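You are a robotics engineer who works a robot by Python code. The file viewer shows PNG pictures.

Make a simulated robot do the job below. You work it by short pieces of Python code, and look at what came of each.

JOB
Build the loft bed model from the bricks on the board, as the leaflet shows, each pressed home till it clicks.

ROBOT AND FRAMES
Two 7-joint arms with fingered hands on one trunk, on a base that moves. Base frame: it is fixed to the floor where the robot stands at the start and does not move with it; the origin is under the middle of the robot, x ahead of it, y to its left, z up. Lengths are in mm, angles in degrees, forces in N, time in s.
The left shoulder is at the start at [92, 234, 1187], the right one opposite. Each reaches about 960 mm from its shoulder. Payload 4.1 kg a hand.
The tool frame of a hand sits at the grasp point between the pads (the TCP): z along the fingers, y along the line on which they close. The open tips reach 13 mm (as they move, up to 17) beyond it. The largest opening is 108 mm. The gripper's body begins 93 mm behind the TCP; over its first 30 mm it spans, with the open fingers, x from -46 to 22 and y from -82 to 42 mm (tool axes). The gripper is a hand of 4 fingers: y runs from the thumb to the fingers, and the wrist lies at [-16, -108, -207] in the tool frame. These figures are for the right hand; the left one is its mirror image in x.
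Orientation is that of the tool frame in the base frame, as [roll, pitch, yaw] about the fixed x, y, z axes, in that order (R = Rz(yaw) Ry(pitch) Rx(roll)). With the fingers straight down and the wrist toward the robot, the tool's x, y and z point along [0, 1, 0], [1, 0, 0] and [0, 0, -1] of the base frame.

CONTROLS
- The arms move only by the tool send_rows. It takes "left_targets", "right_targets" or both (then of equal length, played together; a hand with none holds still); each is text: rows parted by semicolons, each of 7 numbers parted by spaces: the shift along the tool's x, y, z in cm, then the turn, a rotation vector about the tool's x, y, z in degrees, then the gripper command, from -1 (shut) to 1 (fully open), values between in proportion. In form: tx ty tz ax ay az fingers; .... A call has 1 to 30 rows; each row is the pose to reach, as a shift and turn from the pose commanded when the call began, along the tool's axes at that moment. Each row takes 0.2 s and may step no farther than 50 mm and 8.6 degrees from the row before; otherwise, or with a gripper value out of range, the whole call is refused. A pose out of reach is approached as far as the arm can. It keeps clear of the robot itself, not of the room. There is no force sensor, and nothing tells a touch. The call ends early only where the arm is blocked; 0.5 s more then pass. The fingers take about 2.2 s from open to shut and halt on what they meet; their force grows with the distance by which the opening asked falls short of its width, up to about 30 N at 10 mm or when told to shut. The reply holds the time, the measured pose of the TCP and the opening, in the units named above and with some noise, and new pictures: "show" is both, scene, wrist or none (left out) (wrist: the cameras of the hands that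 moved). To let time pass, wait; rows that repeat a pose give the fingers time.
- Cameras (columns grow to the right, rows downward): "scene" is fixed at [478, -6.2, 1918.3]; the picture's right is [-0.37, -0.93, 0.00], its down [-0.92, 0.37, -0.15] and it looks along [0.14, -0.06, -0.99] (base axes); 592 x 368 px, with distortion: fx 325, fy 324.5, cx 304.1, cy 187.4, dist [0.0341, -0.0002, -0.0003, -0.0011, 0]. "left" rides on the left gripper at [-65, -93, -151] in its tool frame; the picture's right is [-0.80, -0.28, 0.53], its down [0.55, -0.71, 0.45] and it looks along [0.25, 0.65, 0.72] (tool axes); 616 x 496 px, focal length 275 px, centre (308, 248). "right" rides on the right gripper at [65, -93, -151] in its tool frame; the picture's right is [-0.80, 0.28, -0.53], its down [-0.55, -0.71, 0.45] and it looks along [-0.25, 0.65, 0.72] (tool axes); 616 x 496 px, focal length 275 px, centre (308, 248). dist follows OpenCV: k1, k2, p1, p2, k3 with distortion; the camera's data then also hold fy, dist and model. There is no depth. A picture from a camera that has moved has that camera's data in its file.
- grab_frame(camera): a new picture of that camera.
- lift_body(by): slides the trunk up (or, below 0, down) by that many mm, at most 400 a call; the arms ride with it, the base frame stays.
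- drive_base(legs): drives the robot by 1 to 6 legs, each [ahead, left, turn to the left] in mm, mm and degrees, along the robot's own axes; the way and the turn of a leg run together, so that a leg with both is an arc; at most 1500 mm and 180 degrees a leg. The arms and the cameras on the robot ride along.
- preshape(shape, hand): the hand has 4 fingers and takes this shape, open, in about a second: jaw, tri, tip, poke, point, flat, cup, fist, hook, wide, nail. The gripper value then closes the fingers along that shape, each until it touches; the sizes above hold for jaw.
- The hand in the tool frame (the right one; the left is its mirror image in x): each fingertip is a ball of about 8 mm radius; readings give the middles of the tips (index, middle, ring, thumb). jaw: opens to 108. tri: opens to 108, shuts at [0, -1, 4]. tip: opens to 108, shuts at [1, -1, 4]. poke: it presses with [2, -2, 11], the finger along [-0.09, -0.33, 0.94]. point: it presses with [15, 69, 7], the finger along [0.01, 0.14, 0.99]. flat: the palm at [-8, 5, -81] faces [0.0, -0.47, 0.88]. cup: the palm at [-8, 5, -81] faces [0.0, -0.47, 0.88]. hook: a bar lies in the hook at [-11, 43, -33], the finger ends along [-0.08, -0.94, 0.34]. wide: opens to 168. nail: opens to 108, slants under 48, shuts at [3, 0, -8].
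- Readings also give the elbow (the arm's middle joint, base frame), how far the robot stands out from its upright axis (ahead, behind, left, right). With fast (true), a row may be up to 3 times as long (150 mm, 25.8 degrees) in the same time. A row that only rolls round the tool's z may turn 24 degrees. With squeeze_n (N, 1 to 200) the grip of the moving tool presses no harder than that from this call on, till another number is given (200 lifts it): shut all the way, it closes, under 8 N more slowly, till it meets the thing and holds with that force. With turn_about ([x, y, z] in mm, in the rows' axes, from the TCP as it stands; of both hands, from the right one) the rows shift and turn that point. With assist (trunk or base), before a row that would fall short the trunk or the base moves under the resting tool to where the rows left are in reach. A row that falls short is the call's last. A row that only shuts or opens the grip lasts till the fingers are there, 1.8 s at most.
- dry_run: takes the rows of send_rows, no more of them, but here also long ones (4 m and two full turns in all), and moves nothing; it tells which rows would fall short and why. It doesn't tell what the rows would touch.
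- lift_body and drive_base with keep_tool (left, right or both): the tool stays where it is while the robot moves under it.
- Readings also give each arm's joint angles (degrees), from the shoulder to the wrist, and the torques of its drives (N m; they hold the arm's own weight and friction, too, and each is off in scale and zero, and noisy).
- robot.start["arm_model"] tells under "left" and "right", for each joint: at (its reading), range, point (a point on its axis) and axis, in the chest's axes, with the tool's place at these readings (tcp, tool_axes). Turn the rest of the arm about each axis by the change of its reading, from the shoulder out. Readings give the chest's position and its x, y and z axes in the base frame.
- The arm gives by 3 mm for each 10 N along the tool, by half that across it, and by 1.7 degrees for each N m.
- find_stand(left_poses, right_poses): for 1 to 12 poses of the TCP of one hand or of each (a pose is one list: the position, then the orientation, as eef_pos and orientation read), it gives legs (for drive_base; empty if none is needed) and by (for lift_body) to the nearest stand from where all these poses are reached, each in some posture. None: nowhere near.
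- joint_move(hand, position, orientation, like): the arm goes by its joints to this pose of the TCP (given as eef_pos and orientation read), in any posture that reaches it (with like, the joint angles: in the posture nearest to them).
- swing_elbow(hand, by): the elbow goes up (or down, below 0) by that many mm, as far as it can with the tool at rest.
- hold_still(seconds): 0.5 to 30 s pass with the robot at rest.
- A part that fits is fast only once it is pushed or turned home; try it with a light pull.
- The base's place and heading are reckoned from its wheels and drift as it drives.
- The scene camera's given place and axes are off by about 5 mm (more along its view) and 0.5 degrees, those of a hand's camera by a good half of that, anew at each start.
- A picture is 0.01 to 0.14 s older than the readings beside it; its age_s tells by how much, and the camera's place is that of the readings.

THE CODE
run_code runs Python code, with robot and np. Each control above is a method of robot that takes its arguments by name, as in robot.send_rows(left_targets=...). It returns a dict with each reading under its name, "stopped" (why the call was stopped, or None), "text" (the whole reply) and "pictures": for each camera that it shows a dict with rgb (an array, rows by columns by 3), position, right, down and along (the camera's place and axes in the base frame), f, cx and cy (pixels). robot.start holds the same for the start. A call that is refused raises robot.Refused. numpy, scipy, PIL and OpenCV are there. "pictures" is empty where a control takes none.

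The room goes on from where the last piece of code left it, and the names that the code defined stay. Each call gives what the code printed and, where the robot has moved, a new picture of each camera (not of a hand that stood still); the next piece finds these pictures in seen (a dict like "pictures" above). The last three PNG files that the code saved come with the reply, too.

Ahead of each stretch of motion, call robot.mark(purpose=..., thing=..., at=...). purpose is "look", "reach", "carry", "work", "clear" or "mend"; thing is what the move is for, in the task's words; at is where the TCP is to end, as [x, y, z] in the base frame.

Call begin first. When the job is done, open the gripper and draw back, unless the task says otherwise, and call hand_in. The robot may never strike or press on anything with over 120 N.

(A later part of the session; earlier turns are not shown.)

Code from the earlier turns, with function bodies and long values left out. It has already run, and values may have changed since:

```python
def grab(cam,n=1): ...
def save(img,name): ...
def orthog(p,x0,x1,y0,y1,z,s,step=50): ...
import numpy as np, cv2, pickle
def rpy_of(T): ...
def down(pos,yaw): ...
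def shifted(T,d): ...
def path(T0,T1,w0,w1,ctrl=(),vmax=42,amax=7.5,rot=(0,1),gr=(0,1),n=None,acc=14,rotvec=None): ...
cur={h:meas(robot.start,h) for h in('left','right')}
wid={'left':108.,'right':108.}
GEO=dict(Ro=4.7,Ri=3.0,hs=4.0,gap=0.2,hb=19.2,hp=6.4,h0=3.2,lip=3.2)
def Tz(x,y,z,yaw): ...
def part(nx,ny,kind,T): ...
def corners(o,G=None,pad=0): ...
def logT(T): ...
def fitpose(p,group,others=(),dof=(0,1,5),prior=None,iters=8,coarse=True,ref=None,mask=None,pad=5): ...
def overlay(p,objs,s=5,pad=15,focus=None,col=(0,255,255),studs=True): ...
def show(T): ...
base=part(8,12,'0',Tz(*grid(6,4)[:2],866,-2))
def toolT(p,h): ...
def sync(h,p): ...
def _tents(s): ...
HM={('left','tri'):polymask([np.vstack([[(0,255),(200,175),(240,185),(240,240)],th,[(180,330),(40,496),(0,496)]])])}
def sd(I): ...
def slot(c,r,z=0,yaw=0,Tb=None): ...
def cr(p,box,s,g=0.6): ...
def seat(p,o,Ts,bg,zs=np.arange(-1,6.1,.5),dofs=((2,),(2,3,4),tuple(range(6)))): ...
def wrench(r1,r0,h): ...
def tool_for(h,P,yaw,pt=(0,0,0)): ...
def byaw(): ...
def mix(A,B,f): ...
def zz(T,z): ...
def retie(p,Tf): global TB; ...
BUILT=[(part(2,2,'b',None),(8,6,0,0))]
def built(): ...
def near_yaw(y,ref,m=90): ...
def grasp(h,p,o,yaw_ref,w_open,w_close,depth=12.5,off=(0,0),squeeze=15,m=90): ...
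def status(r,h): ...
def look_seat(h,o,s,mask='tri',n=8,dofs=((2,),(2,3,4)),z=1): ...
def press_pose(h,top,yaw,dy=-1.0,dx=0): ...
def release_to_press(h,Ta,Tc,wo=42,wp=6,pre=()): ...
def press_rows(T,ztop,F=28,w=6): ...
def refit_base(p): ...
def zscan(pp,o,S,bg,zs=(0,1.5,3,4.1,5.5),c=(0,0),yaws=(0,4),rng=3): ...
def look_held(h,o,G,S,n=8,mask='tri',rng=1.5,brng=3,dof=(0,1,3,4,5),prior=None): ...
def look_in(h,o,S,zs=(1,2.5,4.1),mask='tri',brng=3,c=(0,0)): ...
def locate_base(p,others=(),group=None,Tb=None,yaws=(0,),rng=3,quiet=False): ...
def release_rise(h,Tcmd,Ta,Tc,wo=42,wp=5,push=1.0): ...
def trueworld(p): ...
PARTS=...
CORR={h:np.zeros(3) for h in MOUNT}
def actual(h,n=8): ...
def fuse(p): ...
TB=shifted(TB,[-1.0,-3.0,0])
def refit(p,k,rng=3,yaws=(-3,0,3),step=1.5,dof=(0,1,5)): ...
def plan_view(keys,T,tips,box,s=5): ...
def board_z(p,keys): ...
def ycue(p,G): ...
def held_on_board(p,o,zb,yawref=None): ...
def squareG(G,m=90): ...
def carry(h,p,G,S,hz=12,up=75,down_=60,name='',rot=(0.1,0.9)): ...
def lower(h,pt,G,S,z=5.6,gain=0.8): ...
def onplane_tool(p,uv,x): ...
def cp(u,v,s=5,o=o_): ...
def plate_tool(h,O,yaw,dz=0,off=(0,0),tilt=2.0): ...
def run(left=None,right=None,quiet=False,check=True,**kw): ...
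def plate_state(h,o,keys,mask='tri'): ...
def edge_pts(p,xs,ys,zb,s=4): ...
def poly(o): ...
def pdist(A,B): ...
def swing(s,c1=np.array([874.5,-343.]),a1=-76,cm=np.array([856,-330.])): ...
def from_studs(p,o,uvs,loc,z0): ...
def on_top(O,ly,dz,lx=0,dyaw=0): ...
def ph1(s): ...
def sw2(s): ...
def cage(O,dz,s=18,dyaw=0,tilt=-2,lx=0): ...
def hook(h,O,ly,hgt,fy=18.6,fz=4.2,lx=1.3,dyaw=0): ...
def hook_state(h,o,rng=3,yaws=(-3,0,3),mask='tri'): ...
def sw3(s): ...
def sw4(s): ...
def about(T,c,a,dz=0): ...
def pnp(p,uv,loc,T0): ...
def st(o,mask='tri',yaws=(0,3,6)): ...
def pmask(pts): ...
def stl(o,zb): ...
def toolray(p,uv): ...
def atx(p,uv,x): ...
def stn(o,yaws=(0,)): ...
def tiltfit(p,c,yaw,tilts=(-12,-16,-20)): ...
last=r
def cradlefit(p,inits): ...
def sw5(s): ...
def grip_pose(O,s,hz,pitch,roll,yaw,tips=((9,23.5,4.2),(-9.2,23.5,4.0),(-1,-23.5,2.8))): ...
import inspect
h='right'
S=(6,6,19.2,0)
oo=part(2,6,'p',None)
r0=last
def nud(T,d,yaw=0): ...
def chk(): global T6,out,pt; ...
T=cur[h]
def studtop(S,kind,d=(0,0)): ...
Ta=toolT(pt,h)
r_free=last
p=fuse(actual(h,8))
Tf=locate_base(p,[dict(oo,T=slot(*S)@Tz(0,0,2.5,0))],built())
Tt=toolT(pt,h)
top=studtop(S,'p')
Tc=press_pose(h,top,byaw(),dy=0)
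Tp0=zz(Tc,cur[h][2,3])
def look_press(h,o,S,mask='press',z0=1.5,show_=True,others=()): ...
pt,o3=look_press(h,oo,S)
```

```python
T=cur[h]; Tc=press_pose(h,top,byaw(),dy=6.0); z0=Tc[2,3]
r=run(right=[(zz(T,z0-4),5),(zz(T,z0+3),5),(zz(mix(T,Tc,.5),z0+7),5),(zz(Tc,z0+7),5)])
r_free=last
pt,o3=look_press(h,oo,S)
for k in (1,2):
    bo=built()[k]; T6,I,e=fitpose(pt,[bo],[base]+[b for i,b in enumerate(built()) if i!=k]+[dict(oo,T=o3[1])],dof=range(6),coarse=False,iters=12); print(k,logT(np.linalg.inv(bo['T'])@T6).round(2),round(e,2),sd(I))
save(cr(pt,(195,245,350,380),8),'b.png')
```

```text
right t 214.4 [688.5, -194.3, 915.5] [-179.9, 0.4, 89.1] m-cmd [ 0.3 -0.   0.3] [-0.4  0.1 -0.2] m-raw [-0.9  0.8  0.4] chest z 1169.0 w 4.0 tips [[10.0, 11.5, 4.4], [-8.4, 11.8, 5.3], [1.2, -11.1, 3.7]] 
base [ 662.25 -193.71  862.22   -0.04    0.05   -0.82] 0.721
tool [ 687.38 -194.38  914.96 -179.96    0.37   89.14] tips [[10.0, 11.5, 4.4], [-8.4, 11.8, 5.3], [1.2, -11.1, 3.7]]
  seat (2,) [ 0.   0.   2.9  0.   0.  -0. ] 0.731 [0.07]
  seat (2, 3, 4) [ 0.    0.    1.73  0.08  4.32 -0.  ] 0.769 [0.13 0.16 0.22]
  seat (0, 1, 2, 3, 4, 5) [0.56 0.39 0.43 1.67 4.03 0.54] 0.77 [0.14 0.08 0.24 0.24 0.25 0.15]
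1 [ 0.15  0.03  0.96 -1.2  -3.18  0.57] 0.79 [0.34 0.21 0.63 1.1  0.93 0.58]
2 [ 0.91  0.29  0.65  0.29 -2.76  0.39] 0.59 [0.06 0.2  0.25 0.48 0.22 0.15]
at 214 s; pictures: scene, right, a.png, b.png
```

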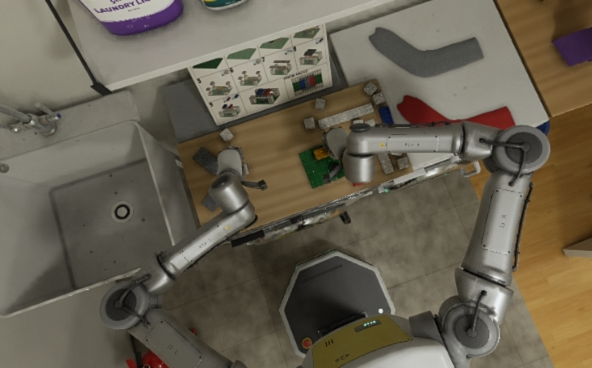

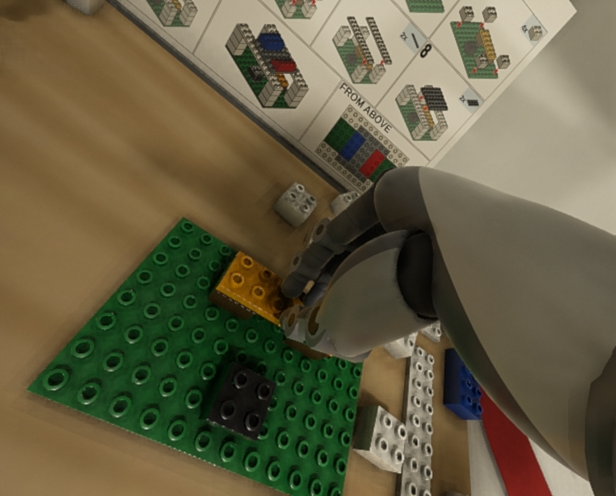

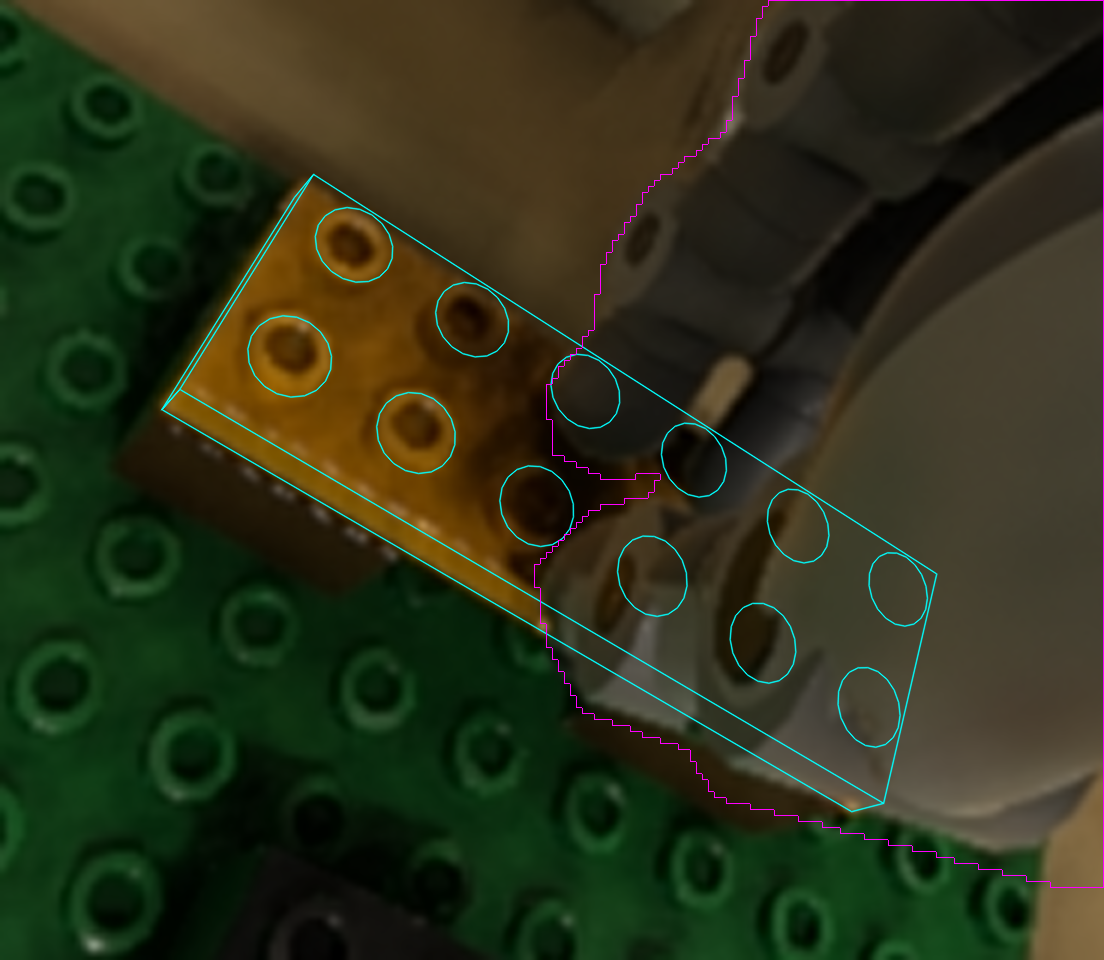

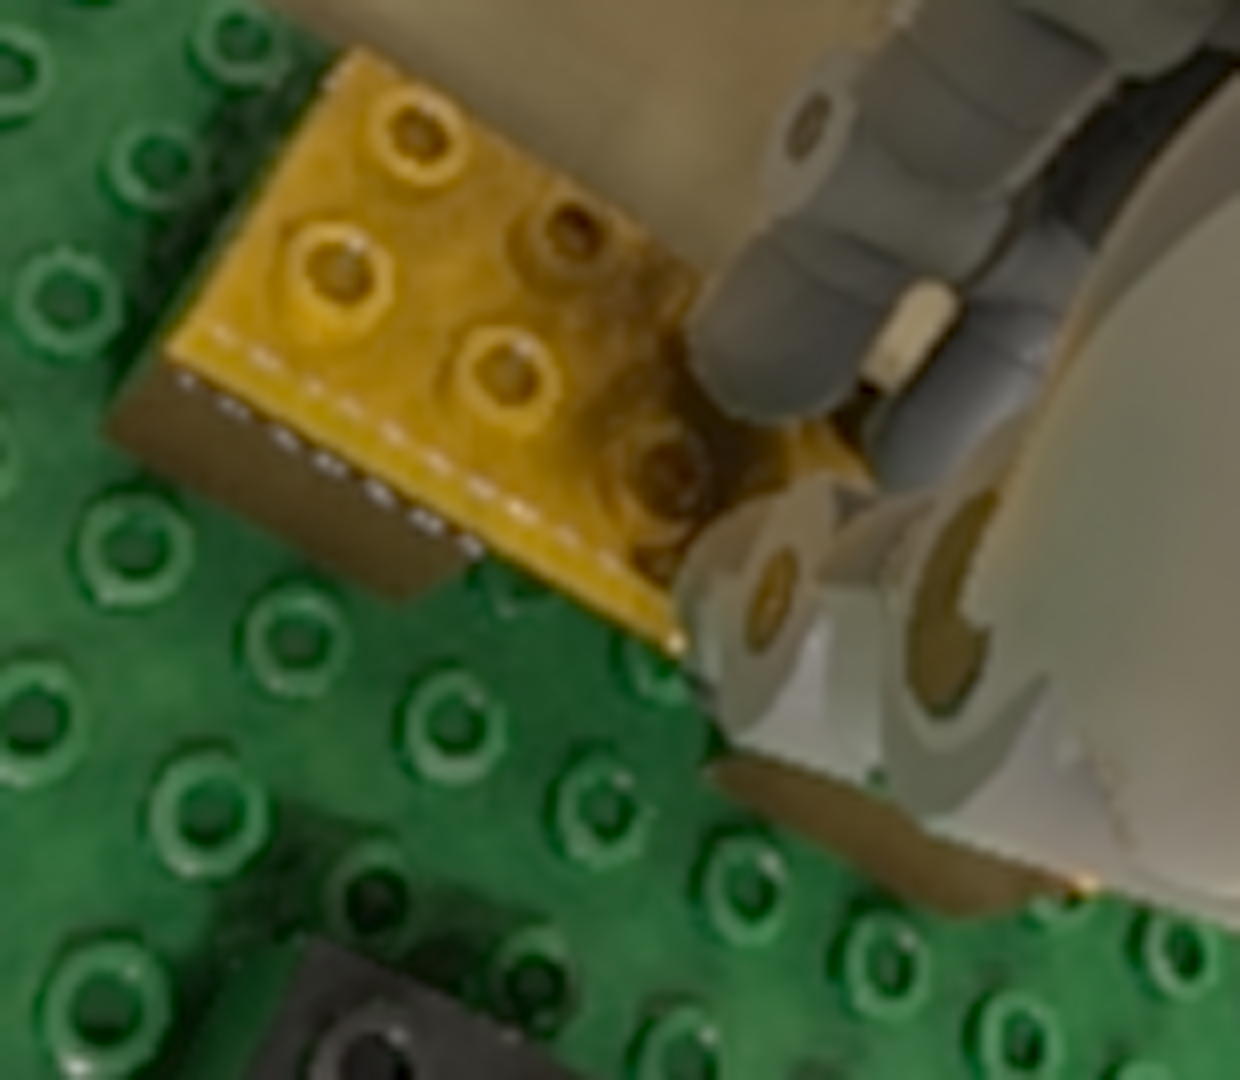

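```python
sync(h,pt); top=studtop(S,'p'); T=cur[h]
Tc=press_pose(h,top,byaw(),dy=12.5,dx=0.5)
Tp0=zz(Tc,T[2,3]+1)
r=run(right=[(Tp0,5)]+press_rows(Tp0,top[2],38,5))
print(wrench(last,r_free,h))
pt,o3=look_press(h,oo,S,z0=0.5)
save(cr(pt,(195,245,350,380),8),'b.png')
```

```text
right t 216.7 [684.3, -193.9, 907.1] [179.0, 0.2, 89.3] m-cmd [ 2.6  0.6 13.5] [-0.2 -1.   0.1] m-raw [ 0.6  1.3 13.3] chest z 1169.4 w 4.0 tips [[9.2, 9.0, 3.8], [-10.3, 7.2, 2.1], [1.2, -11.1, 3.7]] 
[ -4.    2.2 -31.1]
base [ 661.49 -193.91  862.72   -0.1    -0.02   -0.67] 0.738
tool [ 683.3  -194.11  907.37  179.09    0.12   89.31] tips [[9.2, 9.0, 3.8], [-10.3, 7.2, 2.1], [1.2, -11.1, 3.7]]
  seat (2,) [ 0.    0.    0.09  0.    0.   -0.  ] 0.767 [0.07]
  seat (2, 3, 4) [ 0.    0.    0.42 -0.24 -0.72  0.  ] 0.773 [0.14 0.18 0.26]
  seat (0, 1, 2, 3, 4, 5) [ 0.13  0.71  0.    2.03 -1.28  0.93] 0.779 [0.14 0.08 0.23 0.24 0.26 0.14]
at 217 s; pictures: scene, right, a.png, b.png
```

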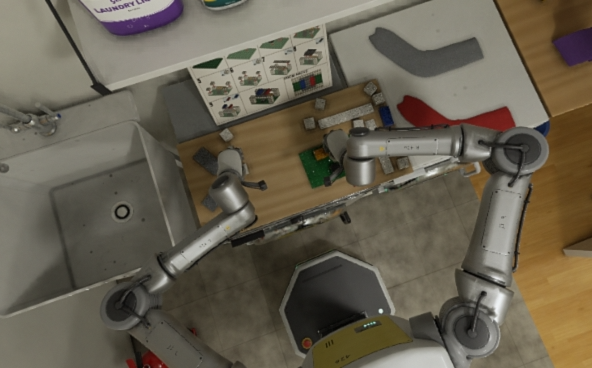

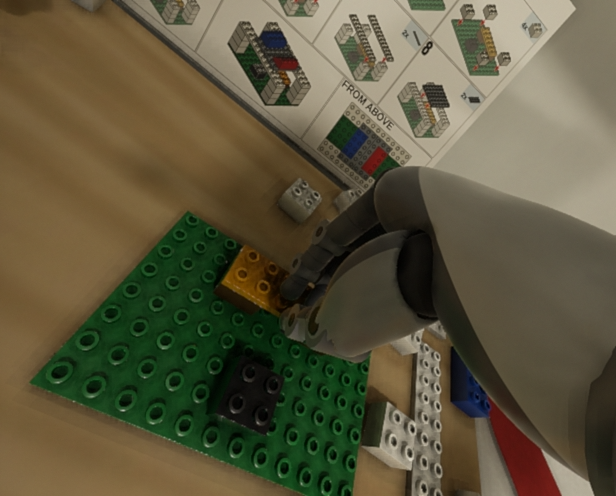

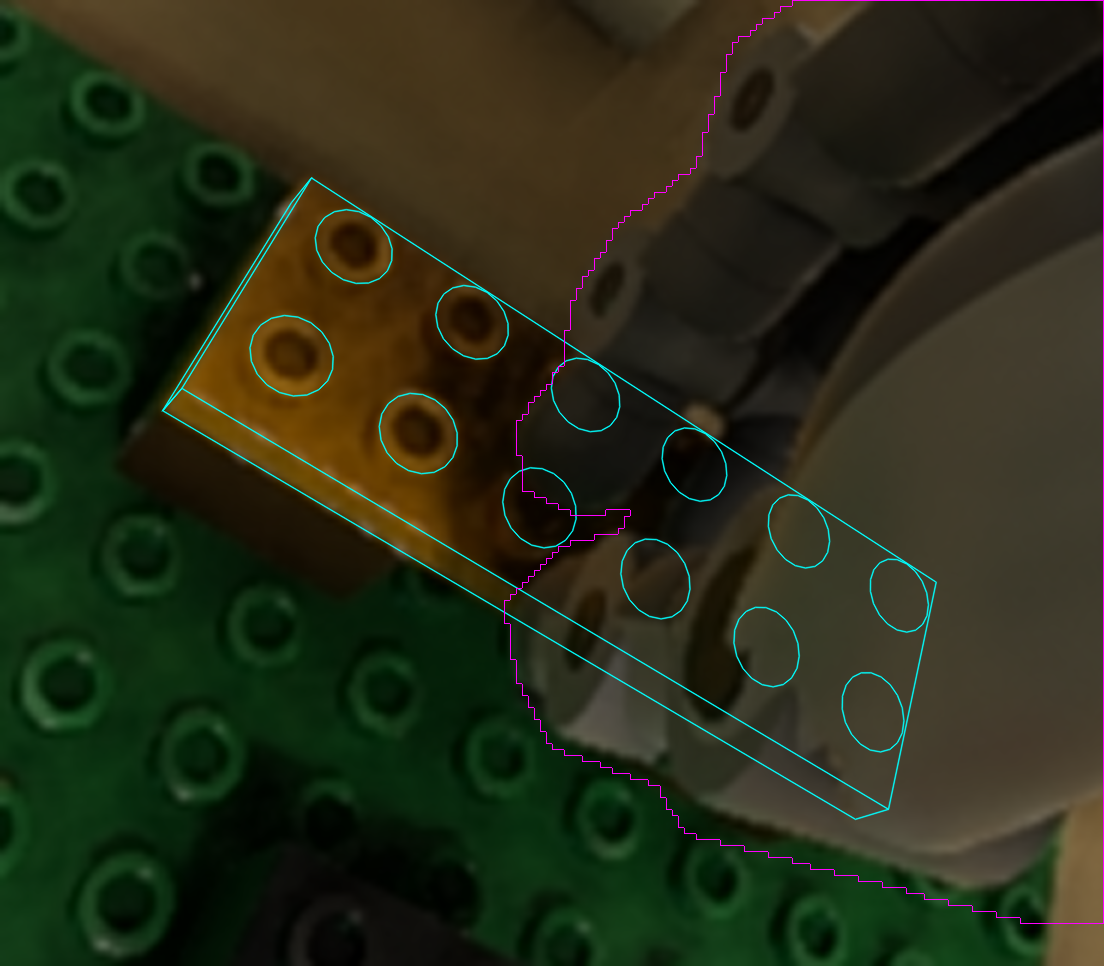

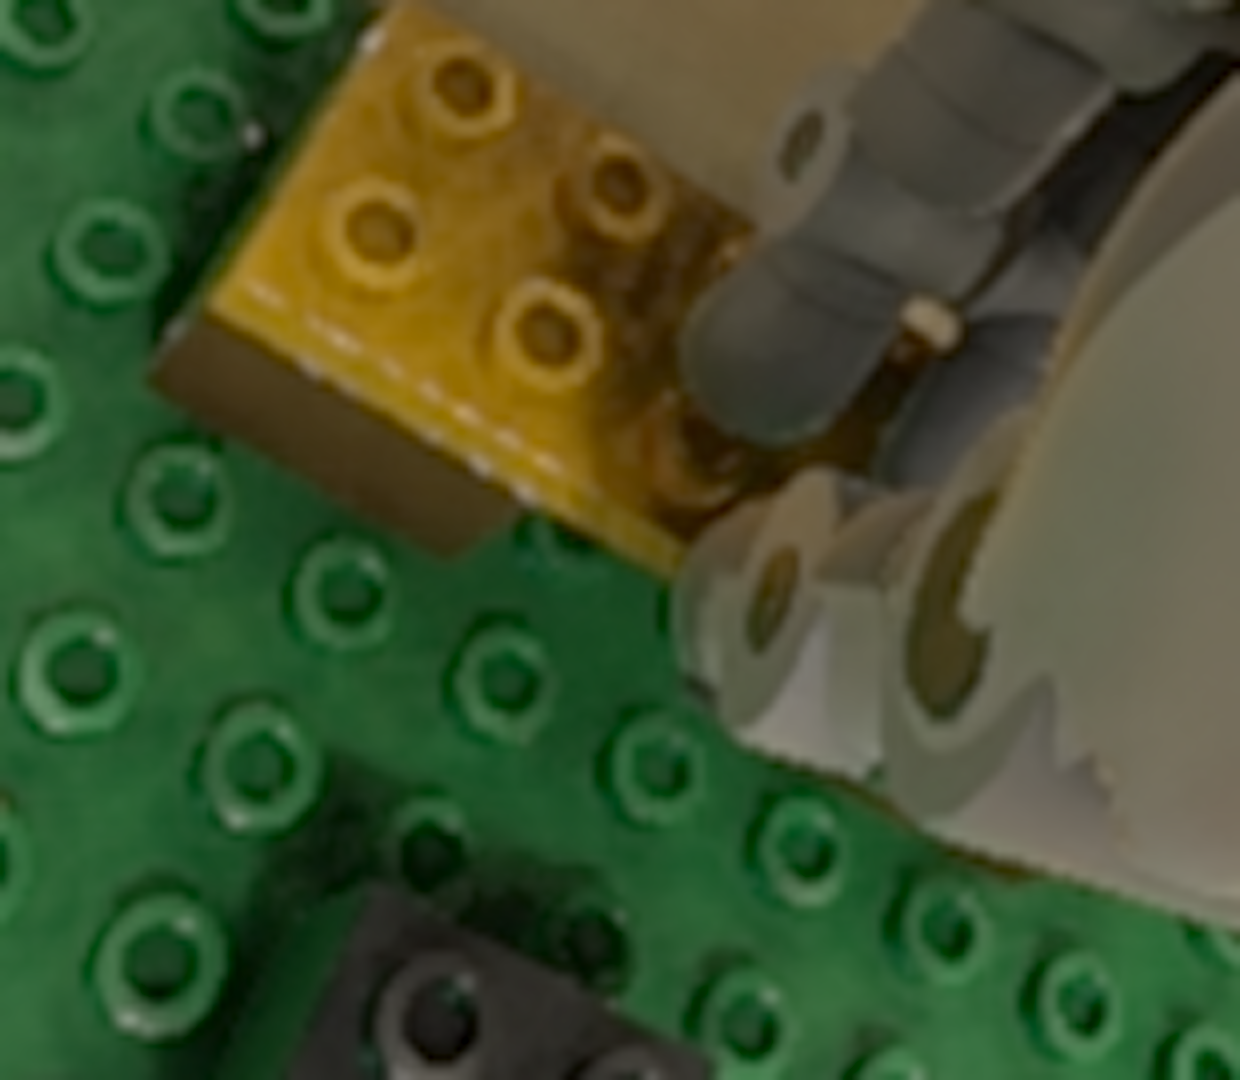

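```python
BUILT.append((part(2,6,'p',None),(6,6,19.2,0))); PARTS.pop('Or',None)
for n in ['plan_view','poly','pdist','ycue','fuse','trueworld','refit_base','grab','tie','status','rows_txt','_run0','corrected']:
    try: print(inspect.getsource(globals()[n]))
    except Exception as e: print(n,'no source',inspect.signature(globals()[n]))
for k,v in PARTS.items(): print(k,v.get('nx'),v.get('ny'),v.get('kind'),show(v['T']))
print(CORR, HM.keys(), base.keys())
```

```text
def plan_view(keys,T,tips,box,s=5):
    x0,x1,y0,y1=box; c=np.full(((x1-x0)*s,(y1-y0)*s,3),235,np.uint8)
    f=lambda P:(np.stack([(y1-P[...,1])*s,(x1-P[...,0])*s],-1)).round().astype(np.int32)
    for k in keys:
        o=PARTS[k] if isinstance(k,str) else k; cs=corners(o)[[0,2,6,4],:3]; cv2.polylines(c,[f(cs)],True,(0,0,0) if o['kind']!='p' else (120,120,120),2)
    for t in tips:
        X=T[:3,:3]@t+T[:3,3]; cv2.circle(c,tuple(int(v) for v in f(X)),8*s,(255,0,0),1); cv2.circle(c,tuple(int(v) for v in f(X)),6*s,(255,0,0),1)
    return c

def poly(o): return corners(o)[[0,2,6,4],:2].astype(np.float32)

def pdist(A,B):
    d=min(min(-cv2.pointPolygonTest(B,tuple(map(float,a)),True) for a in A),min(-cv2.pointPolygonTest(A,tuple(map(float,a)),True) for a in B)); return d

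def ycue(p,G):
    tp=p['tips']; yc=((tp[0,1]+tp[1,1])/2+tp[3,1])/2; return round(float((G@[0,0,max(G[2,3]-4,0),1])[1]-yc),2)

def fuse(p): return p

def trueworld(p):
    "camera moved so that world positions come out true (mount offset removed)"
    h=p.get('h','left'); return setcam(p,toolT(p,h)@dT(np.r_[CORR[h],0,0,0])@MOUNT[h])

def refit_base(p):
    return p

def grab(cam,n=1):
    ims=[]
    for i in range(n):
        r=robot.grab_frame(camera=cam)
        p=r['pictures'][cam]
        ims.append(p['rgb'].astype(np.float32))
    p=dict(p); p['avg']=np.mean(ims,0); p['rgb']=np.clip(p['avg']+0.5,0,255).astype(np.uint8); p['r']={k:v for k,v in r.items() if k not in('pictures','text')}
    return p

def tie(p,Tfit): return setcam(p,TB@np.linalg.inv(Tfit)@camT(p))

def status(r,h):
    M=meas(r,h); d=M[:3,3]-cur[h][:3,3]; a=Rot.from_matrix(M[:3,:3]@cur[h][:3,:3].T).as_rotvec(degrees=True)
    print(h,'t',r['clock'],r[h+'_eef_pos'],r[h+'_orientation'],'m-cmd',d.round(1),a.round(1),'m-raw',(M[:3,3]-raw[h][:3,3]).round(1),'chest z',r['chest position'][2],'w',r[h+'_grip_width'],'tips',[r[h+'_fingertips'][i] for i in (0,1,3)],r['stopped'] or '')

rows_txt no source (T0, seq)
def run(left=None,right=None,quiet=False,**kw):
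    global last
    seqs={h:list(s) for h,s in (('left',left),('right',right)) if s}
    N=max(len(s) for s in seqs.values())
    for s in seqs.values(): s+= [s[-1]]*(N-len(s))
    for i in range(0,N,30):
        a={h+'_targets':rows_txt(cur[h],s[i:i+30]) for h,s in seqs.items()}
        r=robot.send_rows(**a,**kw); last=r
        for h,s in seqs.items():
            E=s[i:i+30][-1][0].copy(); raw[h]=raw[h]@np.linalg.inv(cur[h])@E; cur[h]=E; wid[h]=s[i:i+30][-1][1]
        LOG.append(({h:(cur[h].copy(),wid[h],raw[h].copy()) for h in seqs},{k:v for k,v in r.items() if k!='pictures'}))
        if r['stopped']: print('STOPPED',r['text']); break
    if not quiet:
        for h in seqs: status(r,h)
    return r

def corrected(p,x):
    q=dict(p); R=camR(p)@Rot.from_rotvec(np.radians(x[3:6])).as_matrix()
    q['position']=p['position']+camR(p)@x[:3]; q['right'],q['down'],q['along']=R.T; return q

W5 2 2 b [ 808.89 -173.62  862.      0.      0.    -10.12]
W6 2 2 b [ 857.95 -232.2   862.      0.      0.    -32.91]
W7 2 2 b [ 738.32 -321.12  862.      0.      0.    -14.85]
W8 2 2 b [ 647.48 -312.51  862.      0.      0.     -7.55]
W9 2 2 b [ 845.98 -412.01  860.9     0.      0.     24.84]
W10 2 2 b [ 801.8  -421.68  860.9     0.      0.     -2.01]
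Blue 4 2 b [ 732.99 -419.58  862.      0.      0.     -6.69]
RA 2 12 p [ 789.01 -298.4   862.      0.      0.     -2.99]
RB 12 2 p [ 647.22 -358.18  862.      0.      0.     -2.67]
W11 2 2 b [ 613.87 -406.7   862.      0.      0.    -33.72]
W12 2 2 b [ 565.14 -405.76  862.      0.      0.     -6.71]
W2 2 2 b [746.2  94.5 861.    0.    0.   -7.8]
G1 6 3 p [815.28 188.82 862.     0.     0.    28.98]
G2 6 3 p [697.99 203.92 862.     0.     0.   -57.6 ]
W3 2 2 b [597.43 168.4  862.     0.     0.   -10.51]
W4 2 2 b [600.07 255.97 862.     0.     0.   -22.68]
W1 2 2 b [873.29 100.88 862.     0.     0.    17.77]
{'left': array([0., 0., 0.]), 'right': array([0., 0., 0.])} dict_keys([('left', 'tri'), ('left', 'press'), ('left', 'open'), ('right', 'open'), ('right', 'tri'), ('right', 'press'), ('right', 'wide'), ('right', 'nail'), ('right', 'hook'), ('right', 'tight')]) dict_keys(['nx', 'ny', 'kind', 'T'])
at 217 s; pictures: none, as the robot has not moved
```

```python
PARTS['Red']=part(2,4,'s',Tz(570,-256,862,0))
def plan_all(box,grasps,s=3,w=40):
    x0,x1,y0,y1=box; c=np.full(((x1-x0)*s,(y1-y0)*s,3),235,np.uint8)
    f=lambda P:(np.stack([(y1-P[...,1])*s,(x1-P[...,0])*s],-1)).round().astype(np.int32)
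    for k,o in list(PARTS.items())+[('',base)]+[('',b) for b in built()]:
        cs=corners(o)[[0,2,6,4],:3]; cv2.polylines(c,[f(cs)],True,(0,0,0) if o['kind']!='p' else (120,120,120),2); cv2.putText(c,k,tuple(int(v) for v in f(o['T'][:3,3])-[12,0]),0,0.5,(0,0,200),1)
    for h_,k,yaw in grasps:
        o=PARTS[k]; T=down(o['T'][:3,3],near_yaw(rpy_of(o['T'])[2],yaw)); sg=1 if h_=='right' else -1
        for t in ((9*sg,w/2+8,0),(-10*sg,w/2+8,0),(-2*sg,-w/2-8,0)):
            X=T[:3,:3]@t+T[:3,3]; cv2.circle(c,tuple(int(v) for v in f(X)),int(8.5*s),(255,0,0),1)
    return c
save(plan_all((520,900,-460,-80),[('right',k,y) for k,y in (('W5',0),('W6',-30),('W7',-10),('W8',0),('W9',-65),('W10',-92),('W11',-33),('W12',0))]),'a.png')
p=grab('scene',8); save(orthog(p,500,950,-500,330,870,1.6),'b.png')
```

```text
at 217 s; pictures: a.png, b.png
```

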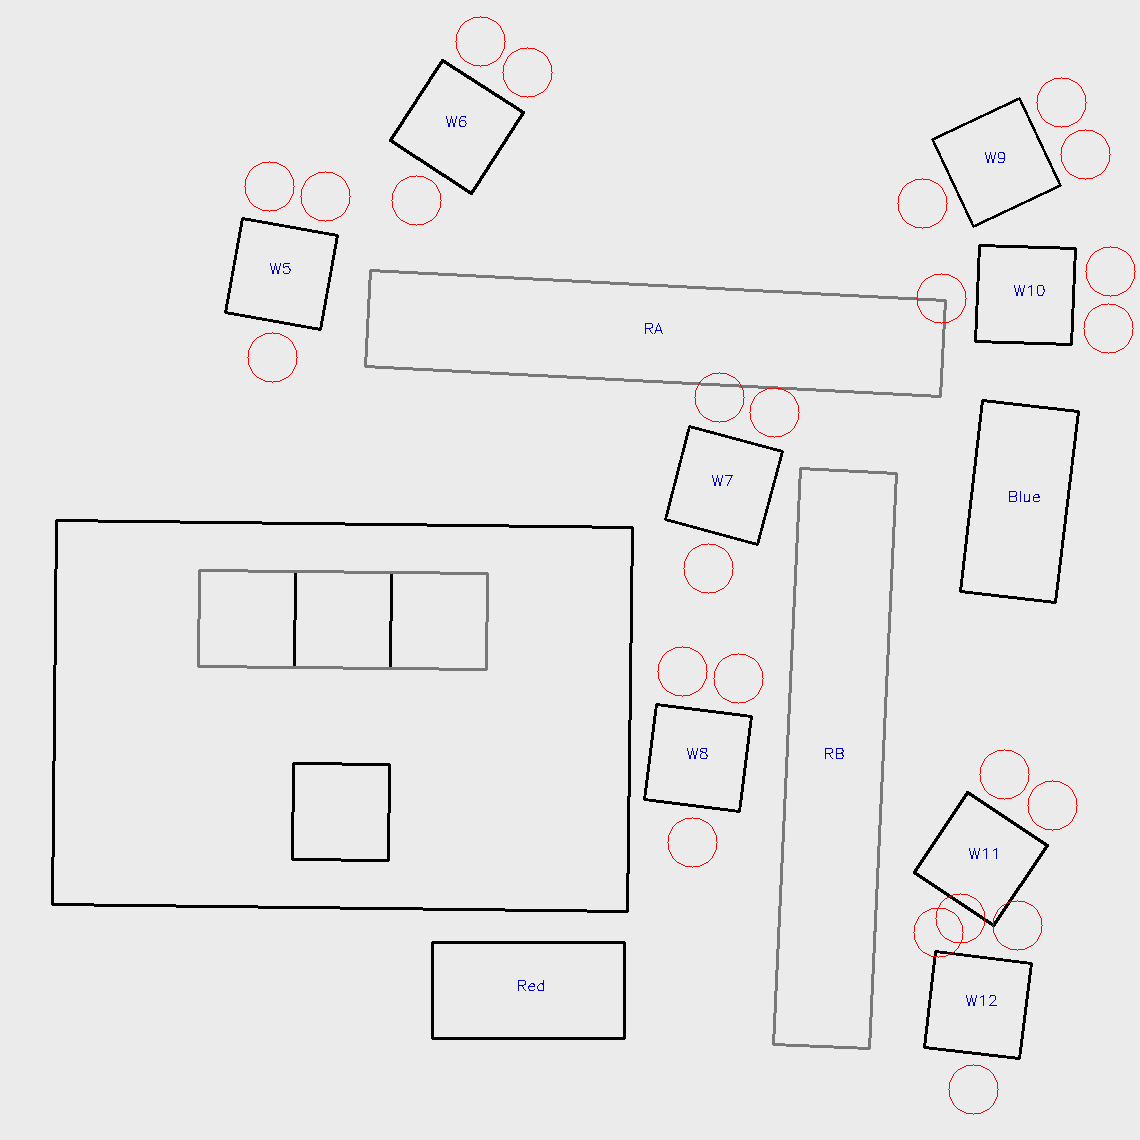

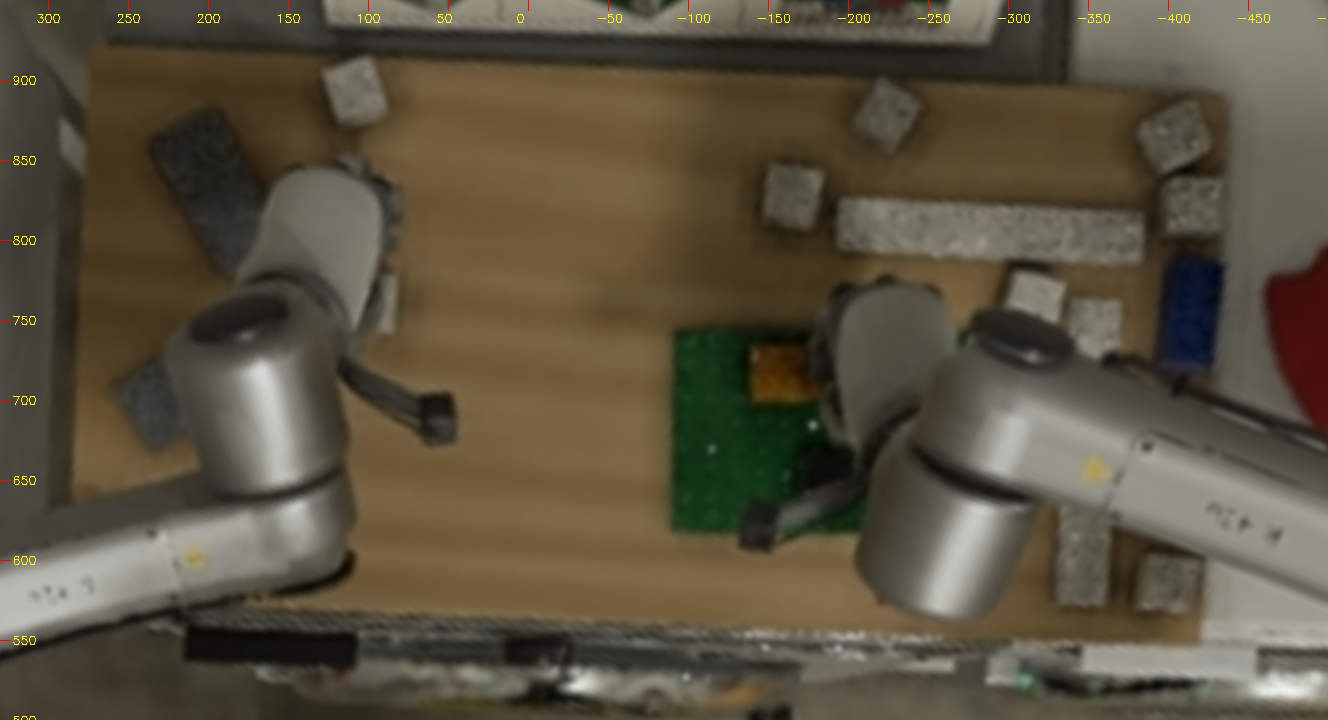

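```python
def reach(h,k,yaw_ref,w=42,hover=31,up=45,down_=30,name='white 2x2 brick',off=(0,0),m=90,gr=(0.2,0.8),rot=(0.15,0.9),go=True):
    o=PARTS[k]; yaw=near_yaw(rpy_of(o['T'])[2],yaw_ref,m)
    Tg=tool_for(h,o['T'][:3,3]+[0,0,12],yaw,(off[0],off[1],4)); Th=shifted(Tg,[0,0,hover])
    T=cur[h]; seq=path(T,Th,wid[h],w,ctrl=[T[:3,3]+[0,0,up],T[:3,3]+[0,0,up*1.4],Th[:3,3]+[0,0,down_]],rot=rot,gr=gr,acc=12)
    if not go: return seq
    robot.mark(purpose='reach',thing=name,at=list(Tg[:3,3]))
    return run(**{h:seq})
def pic(h,mask='open',n=8):
    p=actual(h,n); p['hand']=HM[h,mask]; return p
h='right'
seq=reach(h,'W8',0,w=42,go=False); print([(s[0][:3,3].round(0).tolist(),round(s[1])) for s in seq])
r=reach(h,'W8',0,w=42)
p=pic(h); o=refit(p,'W8')
Tf=locate_base(p,[o],built()[:3]); pt=retie(p,Tf)
for k in (3,2,0):
    print(k); seat(pt,BUILT[k][0],slot(*BUILT[k][1]),[base]+[b for i,b in enumerate(built()) if i!=k])
save(overlay(pt,built()+[o],s=4,pad=15),'a.png')
```

```text
[([682.0, -194.0, 899.0], 5), ([681.0, -195.0, 914.0], 5), ([678.0, -209.0, 935.0], 10), ([668.0, -243.0, 941.0], 23), ([658.0, -277.0, 934.0], 37), ([651.0, -300.0, 925.0], 42), ([648.0, -311.0, 914.0], 42), ([647.0, -313.0, 909.0], 42)]
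right t 218.7 [648.7, -313.1, 908.3] [180.0, -0.2, 82.8] m-cmd [ 1.2 -0.6 -0.7] [ 0.2 -0.   0.4] m-raw [-1.5  0.3 -0.8] chest z 1166.6 w 41.6 tips [[8.5, 28.9, 4.2], [-8.9, 29.4, 4.1], [-2.1, -29.4, 3.2]] 
W8  loose [ 647.69 -313.92  862.      0.      0.     -7.85] 0.73 [0.05 0.04 0.17]
base [ 658.08 -197.81  862.49   -0.03    0.02    1.09] 0.43
3
  seat (2,) [0.  0.  0.1 0.  0.  0. ] 0.336 [0.06]
  seat (2, 3, 4) [ 0.    0.   -0.   -0.09 -2.75 -0.  ] 0.373 [0.06 0.09 0.22]
  seat (0, 1, 2, 3, 4, 5) [ 0.49 -0.01 -0.41 -0.35 -5.29 -0.26] 0.38 [0.15 0.08 0.2  0.19 0.24 0.13]
2
  seat (2,) [0.   0.   3.64 0.   0.   0.  ] 0.258 [0.13]
  seat (2, 3, 4) [ 0.    0.    2.39  1.3   2.4  -0.  ] 0.287 [0.31 0.41 0.38]
  seat (0, 1, 2, 3, 4, 5) [  6.08  -0.52  -0.41  -2.45 -11.16   0.47] 0.426 [0.17 0.24 0.3  0.78 0.56 0.32]
0
  seat (2,) [-0.    0.    4.27  0.    0.    0.  ] 0.334 [0.66]
  seat (2, 3, 4) [-0.    0.    3.77  0.37  0.65  0.  ] 0.348 [1.29 0.3  0.49]
  seat (0, 1, 2, 3, 4, 5) [-0.05 -1.62  5.54 -3.62  1.19  0.63] 0.349 [0.1  0.25 0.28 0.63 0.32 0.43]
at 219 s; pictures: scene, right, a.png
```

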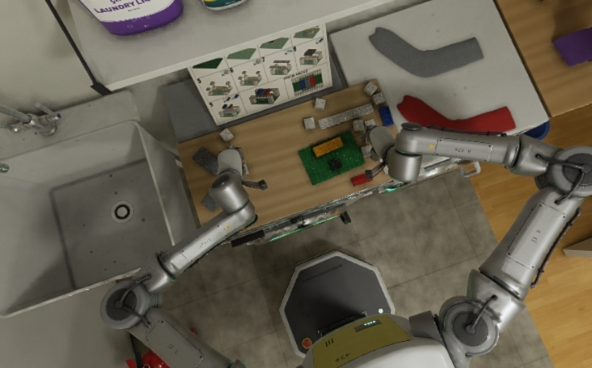

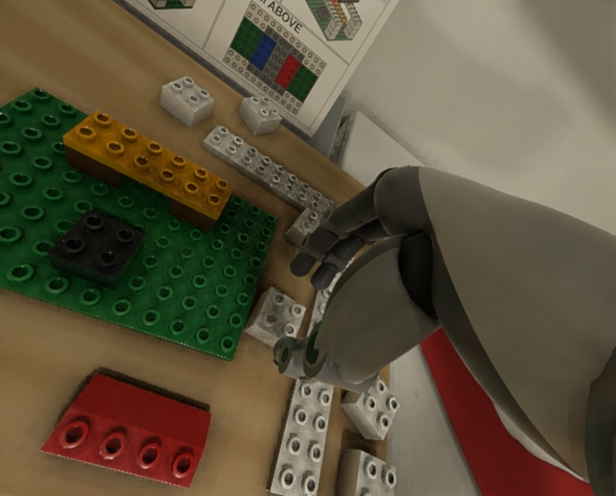

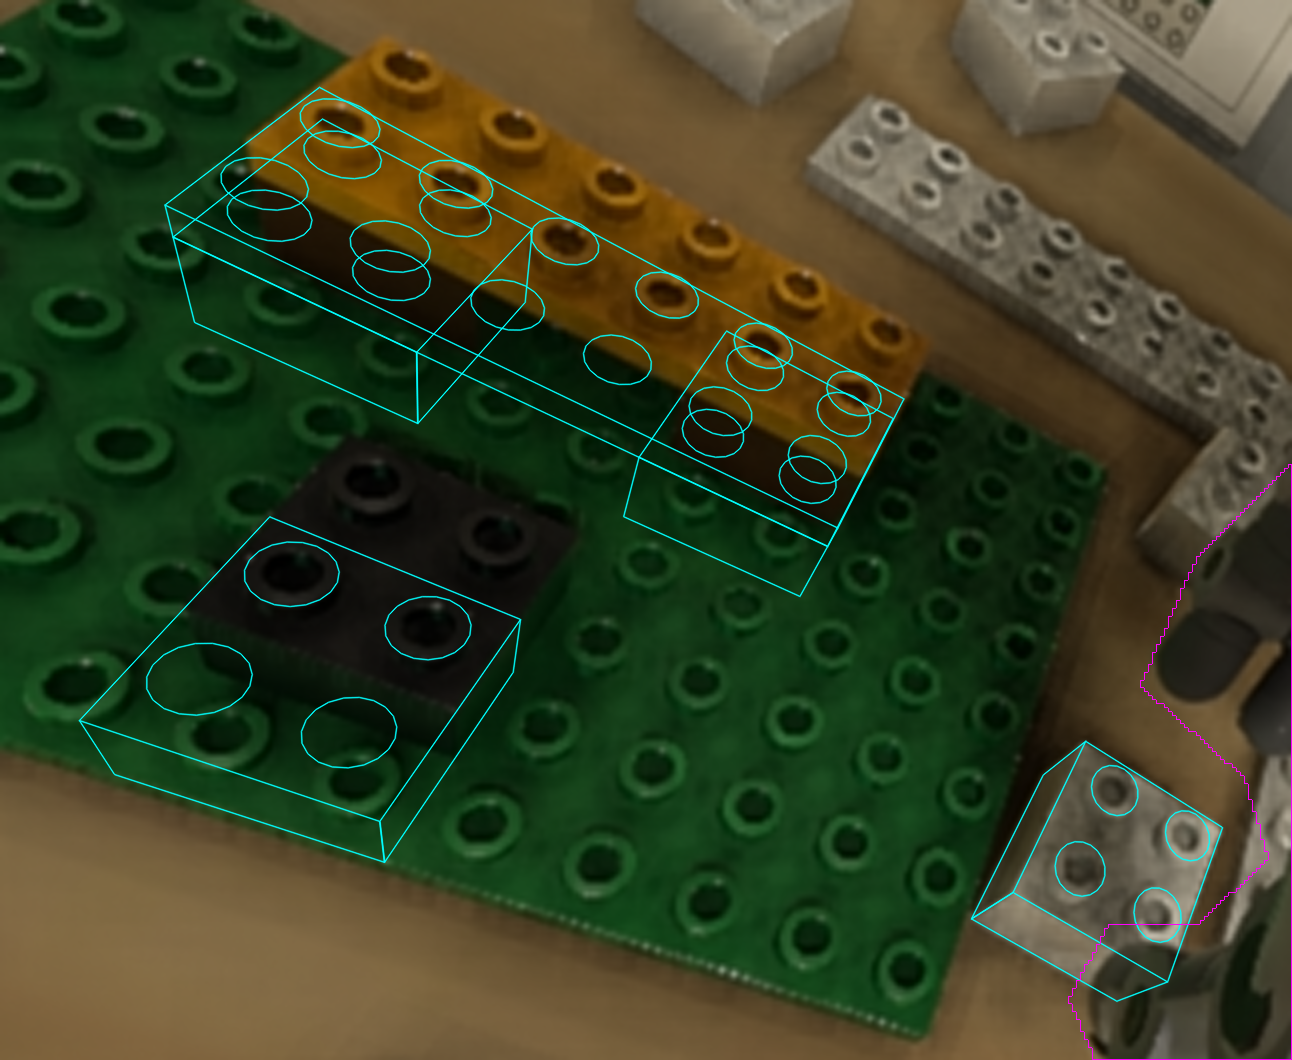

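```python
Tb0=TB@Tz(16,0,0,0)
Tf=locate_base(p,[o],built(),Tb=Tb0); pt=retie(p,Tf)
for k in (3,2,0,1):
    print(k); seat(pt,BUILT[k][0],slot(*BUILT[k][1]),[base]+[b for i,b in enumerate(built()) if i!=k])
save(overlay(pt,built()+[o],s=4,pad=15),'a.png')
save(cr(pt,(40,90,260,300),6),'b.png')
```

```text
base [ 674.03 -197.5   862.49   -0.1     0.07    1.1 ] 0.789
3
  seat (2,) [ 0.    0.    0.03  0.    0.   -0.  ] 0.839 [0.02]
  seat (2, 3, 4) [ 0.    0.    0.2   0.06 -0.91  0.  ] 0.844 [0.02 0.03 0.08]
  seat (0, 1, 2, 3, 4, 5) [-0.33 -0.1   0.53  0.06 -0.67  0.02] 0.846 [0.06 0.03 0.07 0.07 0.08 0.06]
2
  seat (2,) [ 0.    0.    0.13  0.    0.   -0.  ] 0.678 [0.05]
  seat (2, 3, 4) [ 0.    0.    0.66  0.54 -0.52  0.  ] 0.682 [0.11 0.11 0.15]
  seat (0, 1, 2, 3, 4, 5) [-0.03 -0.23  0.93  0.15 -0.75 -0.03] 0.685 [0.12 0.11 0.19 0.25 0.24 0.13]
0
  seat (2,) [ 0.   -0.   -0.21  0.    0.   -0.  ] 0.823 [0.21]
  seat (2, 3, 4) [ 0.   -0.   -0.93  1.    1.24 -0.  ] 0.832 [0.24 0.4  0.39]
  seat (0, 1, 2, 3, 4, 5) [-0.24 -0.63 -3.39 -0.73  4.98 -0.58] 0.83 [0.25 0.15 0.38 0.38 0.44 0.25]
1
  seat (2,) [ 0.   -0.   -1.91  0.    0.   -0.  ] 0.865 [0.65]
  seat (2, 3, 4) [ 0.   -0.   -4.19 -3.04  3.54 -0.  ] 0.867 [0.76 1.24 1.4 ]
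  seat (0, 1, 2, 3, 4, 5) [ 0.33  0.1  -1.01  0.38 -2.15 -0.2 ] 0.858 [0.21 0.37 1.48 2.41 2.75 0.87]
at 219 s; pictures: a.png, b.png
```

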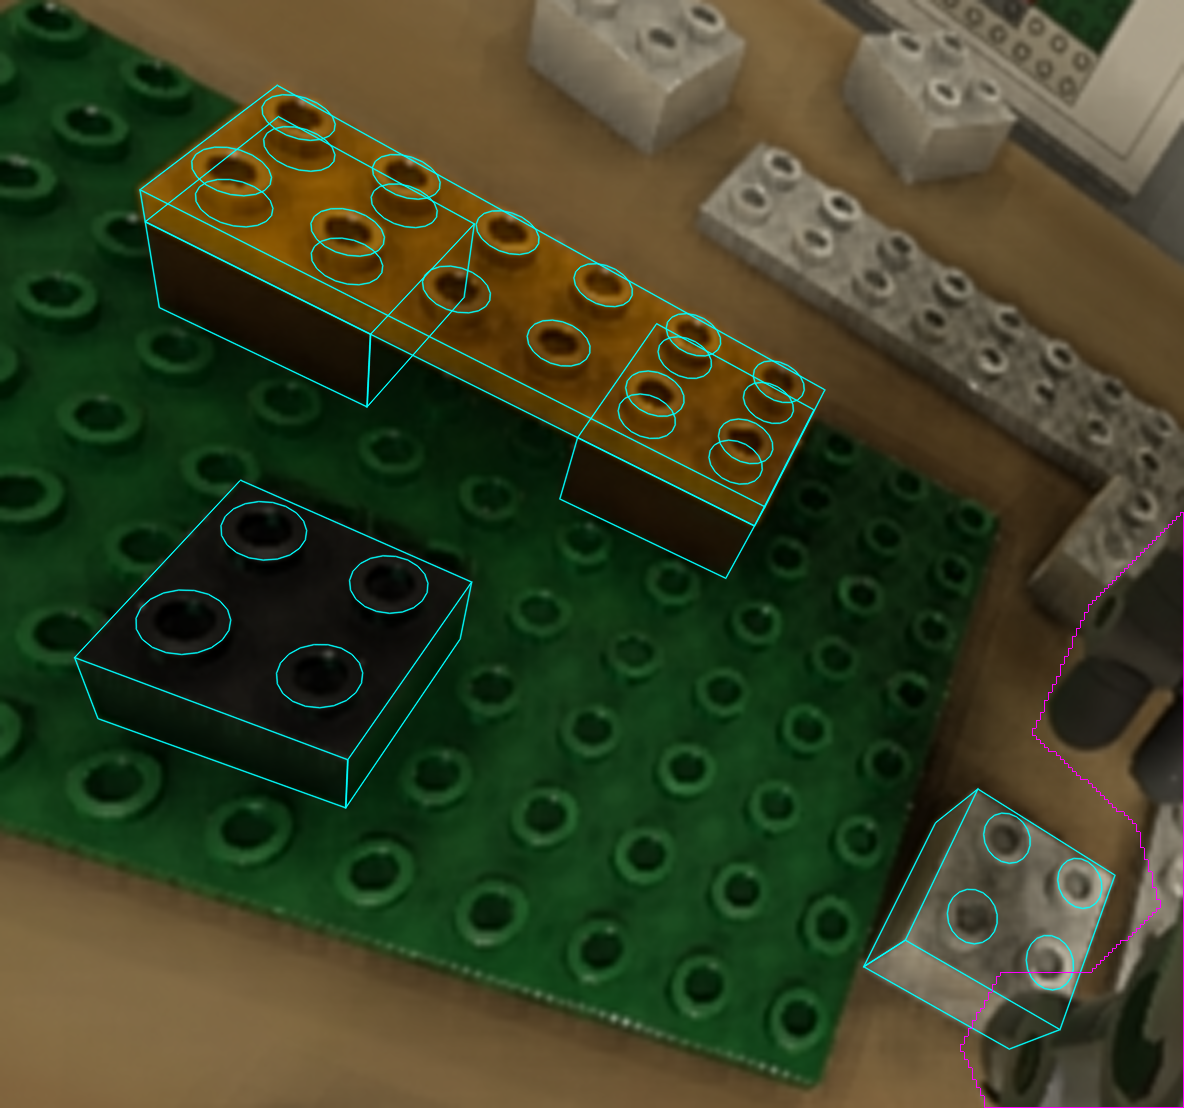

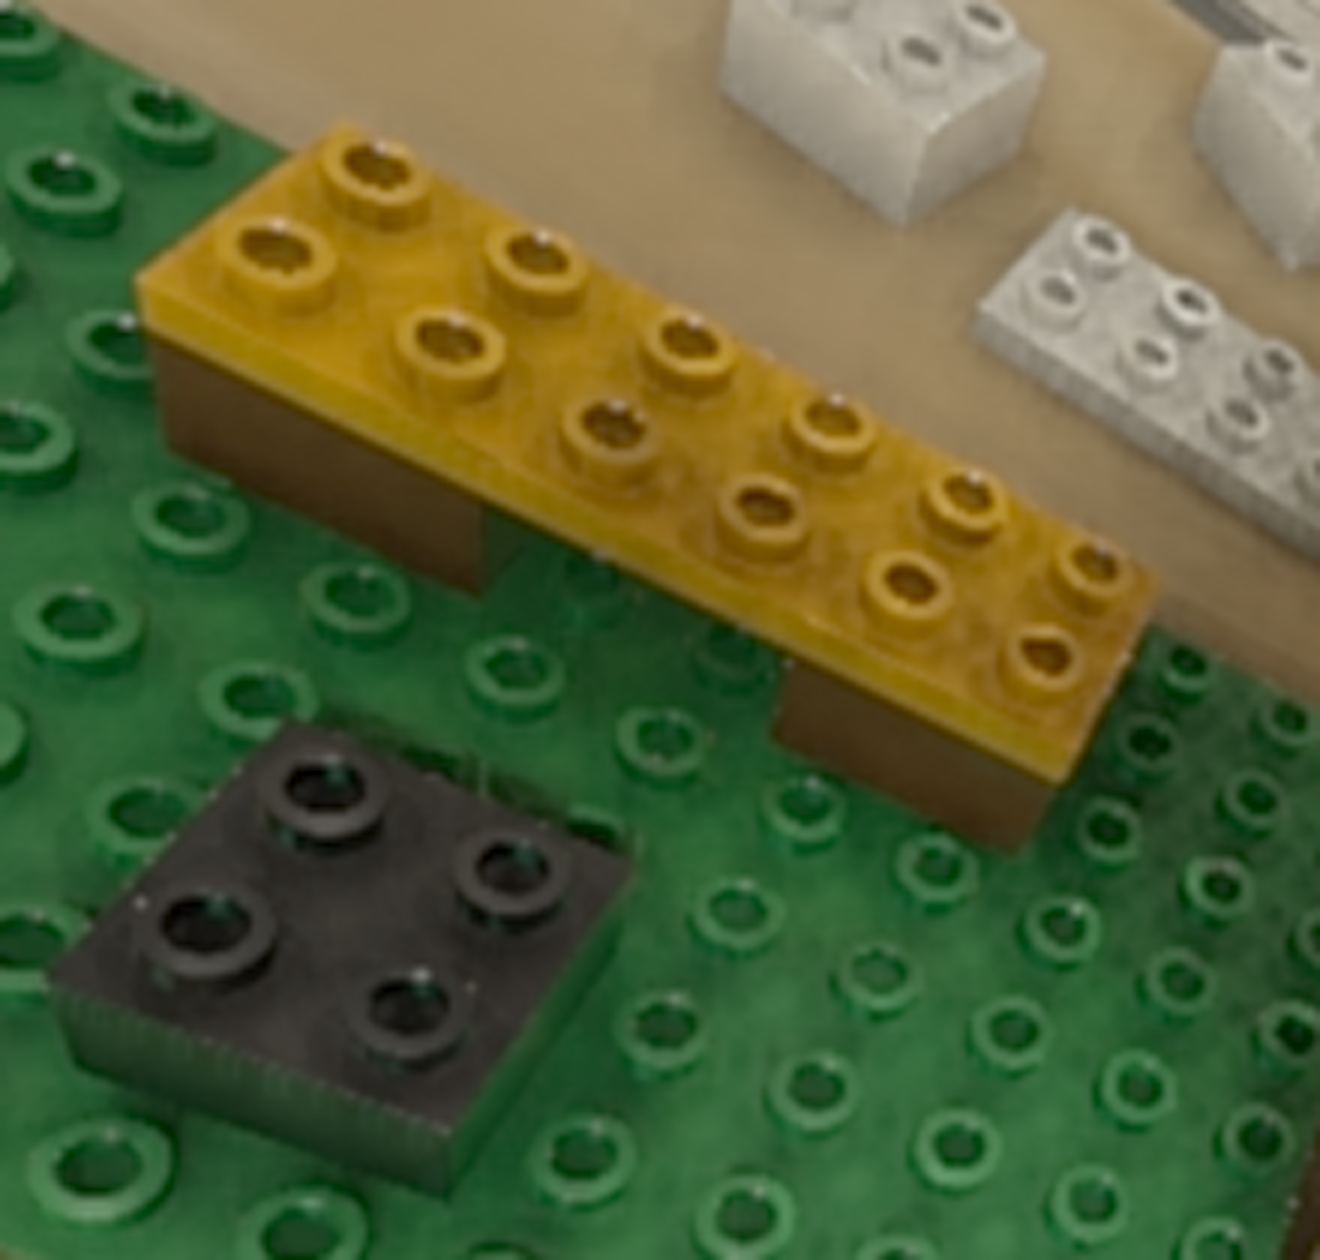

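```python
WB=part(2,2,'b',None)
def take(h,p,k,yaw_ref,w_open=40,off=(0,0),depth=12,zb=None,m=90):
    o=PARTS[k]
    r=grasp(h,p,o,yaw_ref,w_open,16,depth=depth,squeeze=15,off=off,m=m)
    p2=pic(h,'tri')
    b,G=held_on_board(p2,o,zb if zb is not None else o['T'][2,3])
    save(overlay(p2,[b],s=6,pad=25),'a.png')
    return p2,b,G
zb=Tf[2,3]-0.3
p2,b,G=take(h,p,'W8',0,zb=zb)
Tf=locate_base(p2,[b],built()); 
```

```text
right t 220.9 [648.3, -313.0, 878.7] [179.9, -0.3, 82.2] m-cmd [0.6 0.9 0.7] [ 0.3 -0.1  0.1] m-raw [-1.2  0.9 -0.1] chest z 1166.6 w 19.4 tips [[9.1, 17.1, 4.4], [-10.4, 16.5, 4.1], [-1.3, -19.4, 2.7]] 
  loose [ 644.27 -312.24  862.19    0.      0.     -6.83] 0.55 [0.07 0.05 0.22]
  loose [ 644.99 -312.74  860.88    0.      0.     -6.65] 0.56 [0.2  0.12 0.34 0.23]
in tool [  0.28  -2.73  16.81 179.69  -0.04  89.02] ycue -1.42
base [ 673.56 -196.83  861.43    0.04    0.08    1.1 ] 0.812
at 221 s; pictures: scene, right, a.png
```

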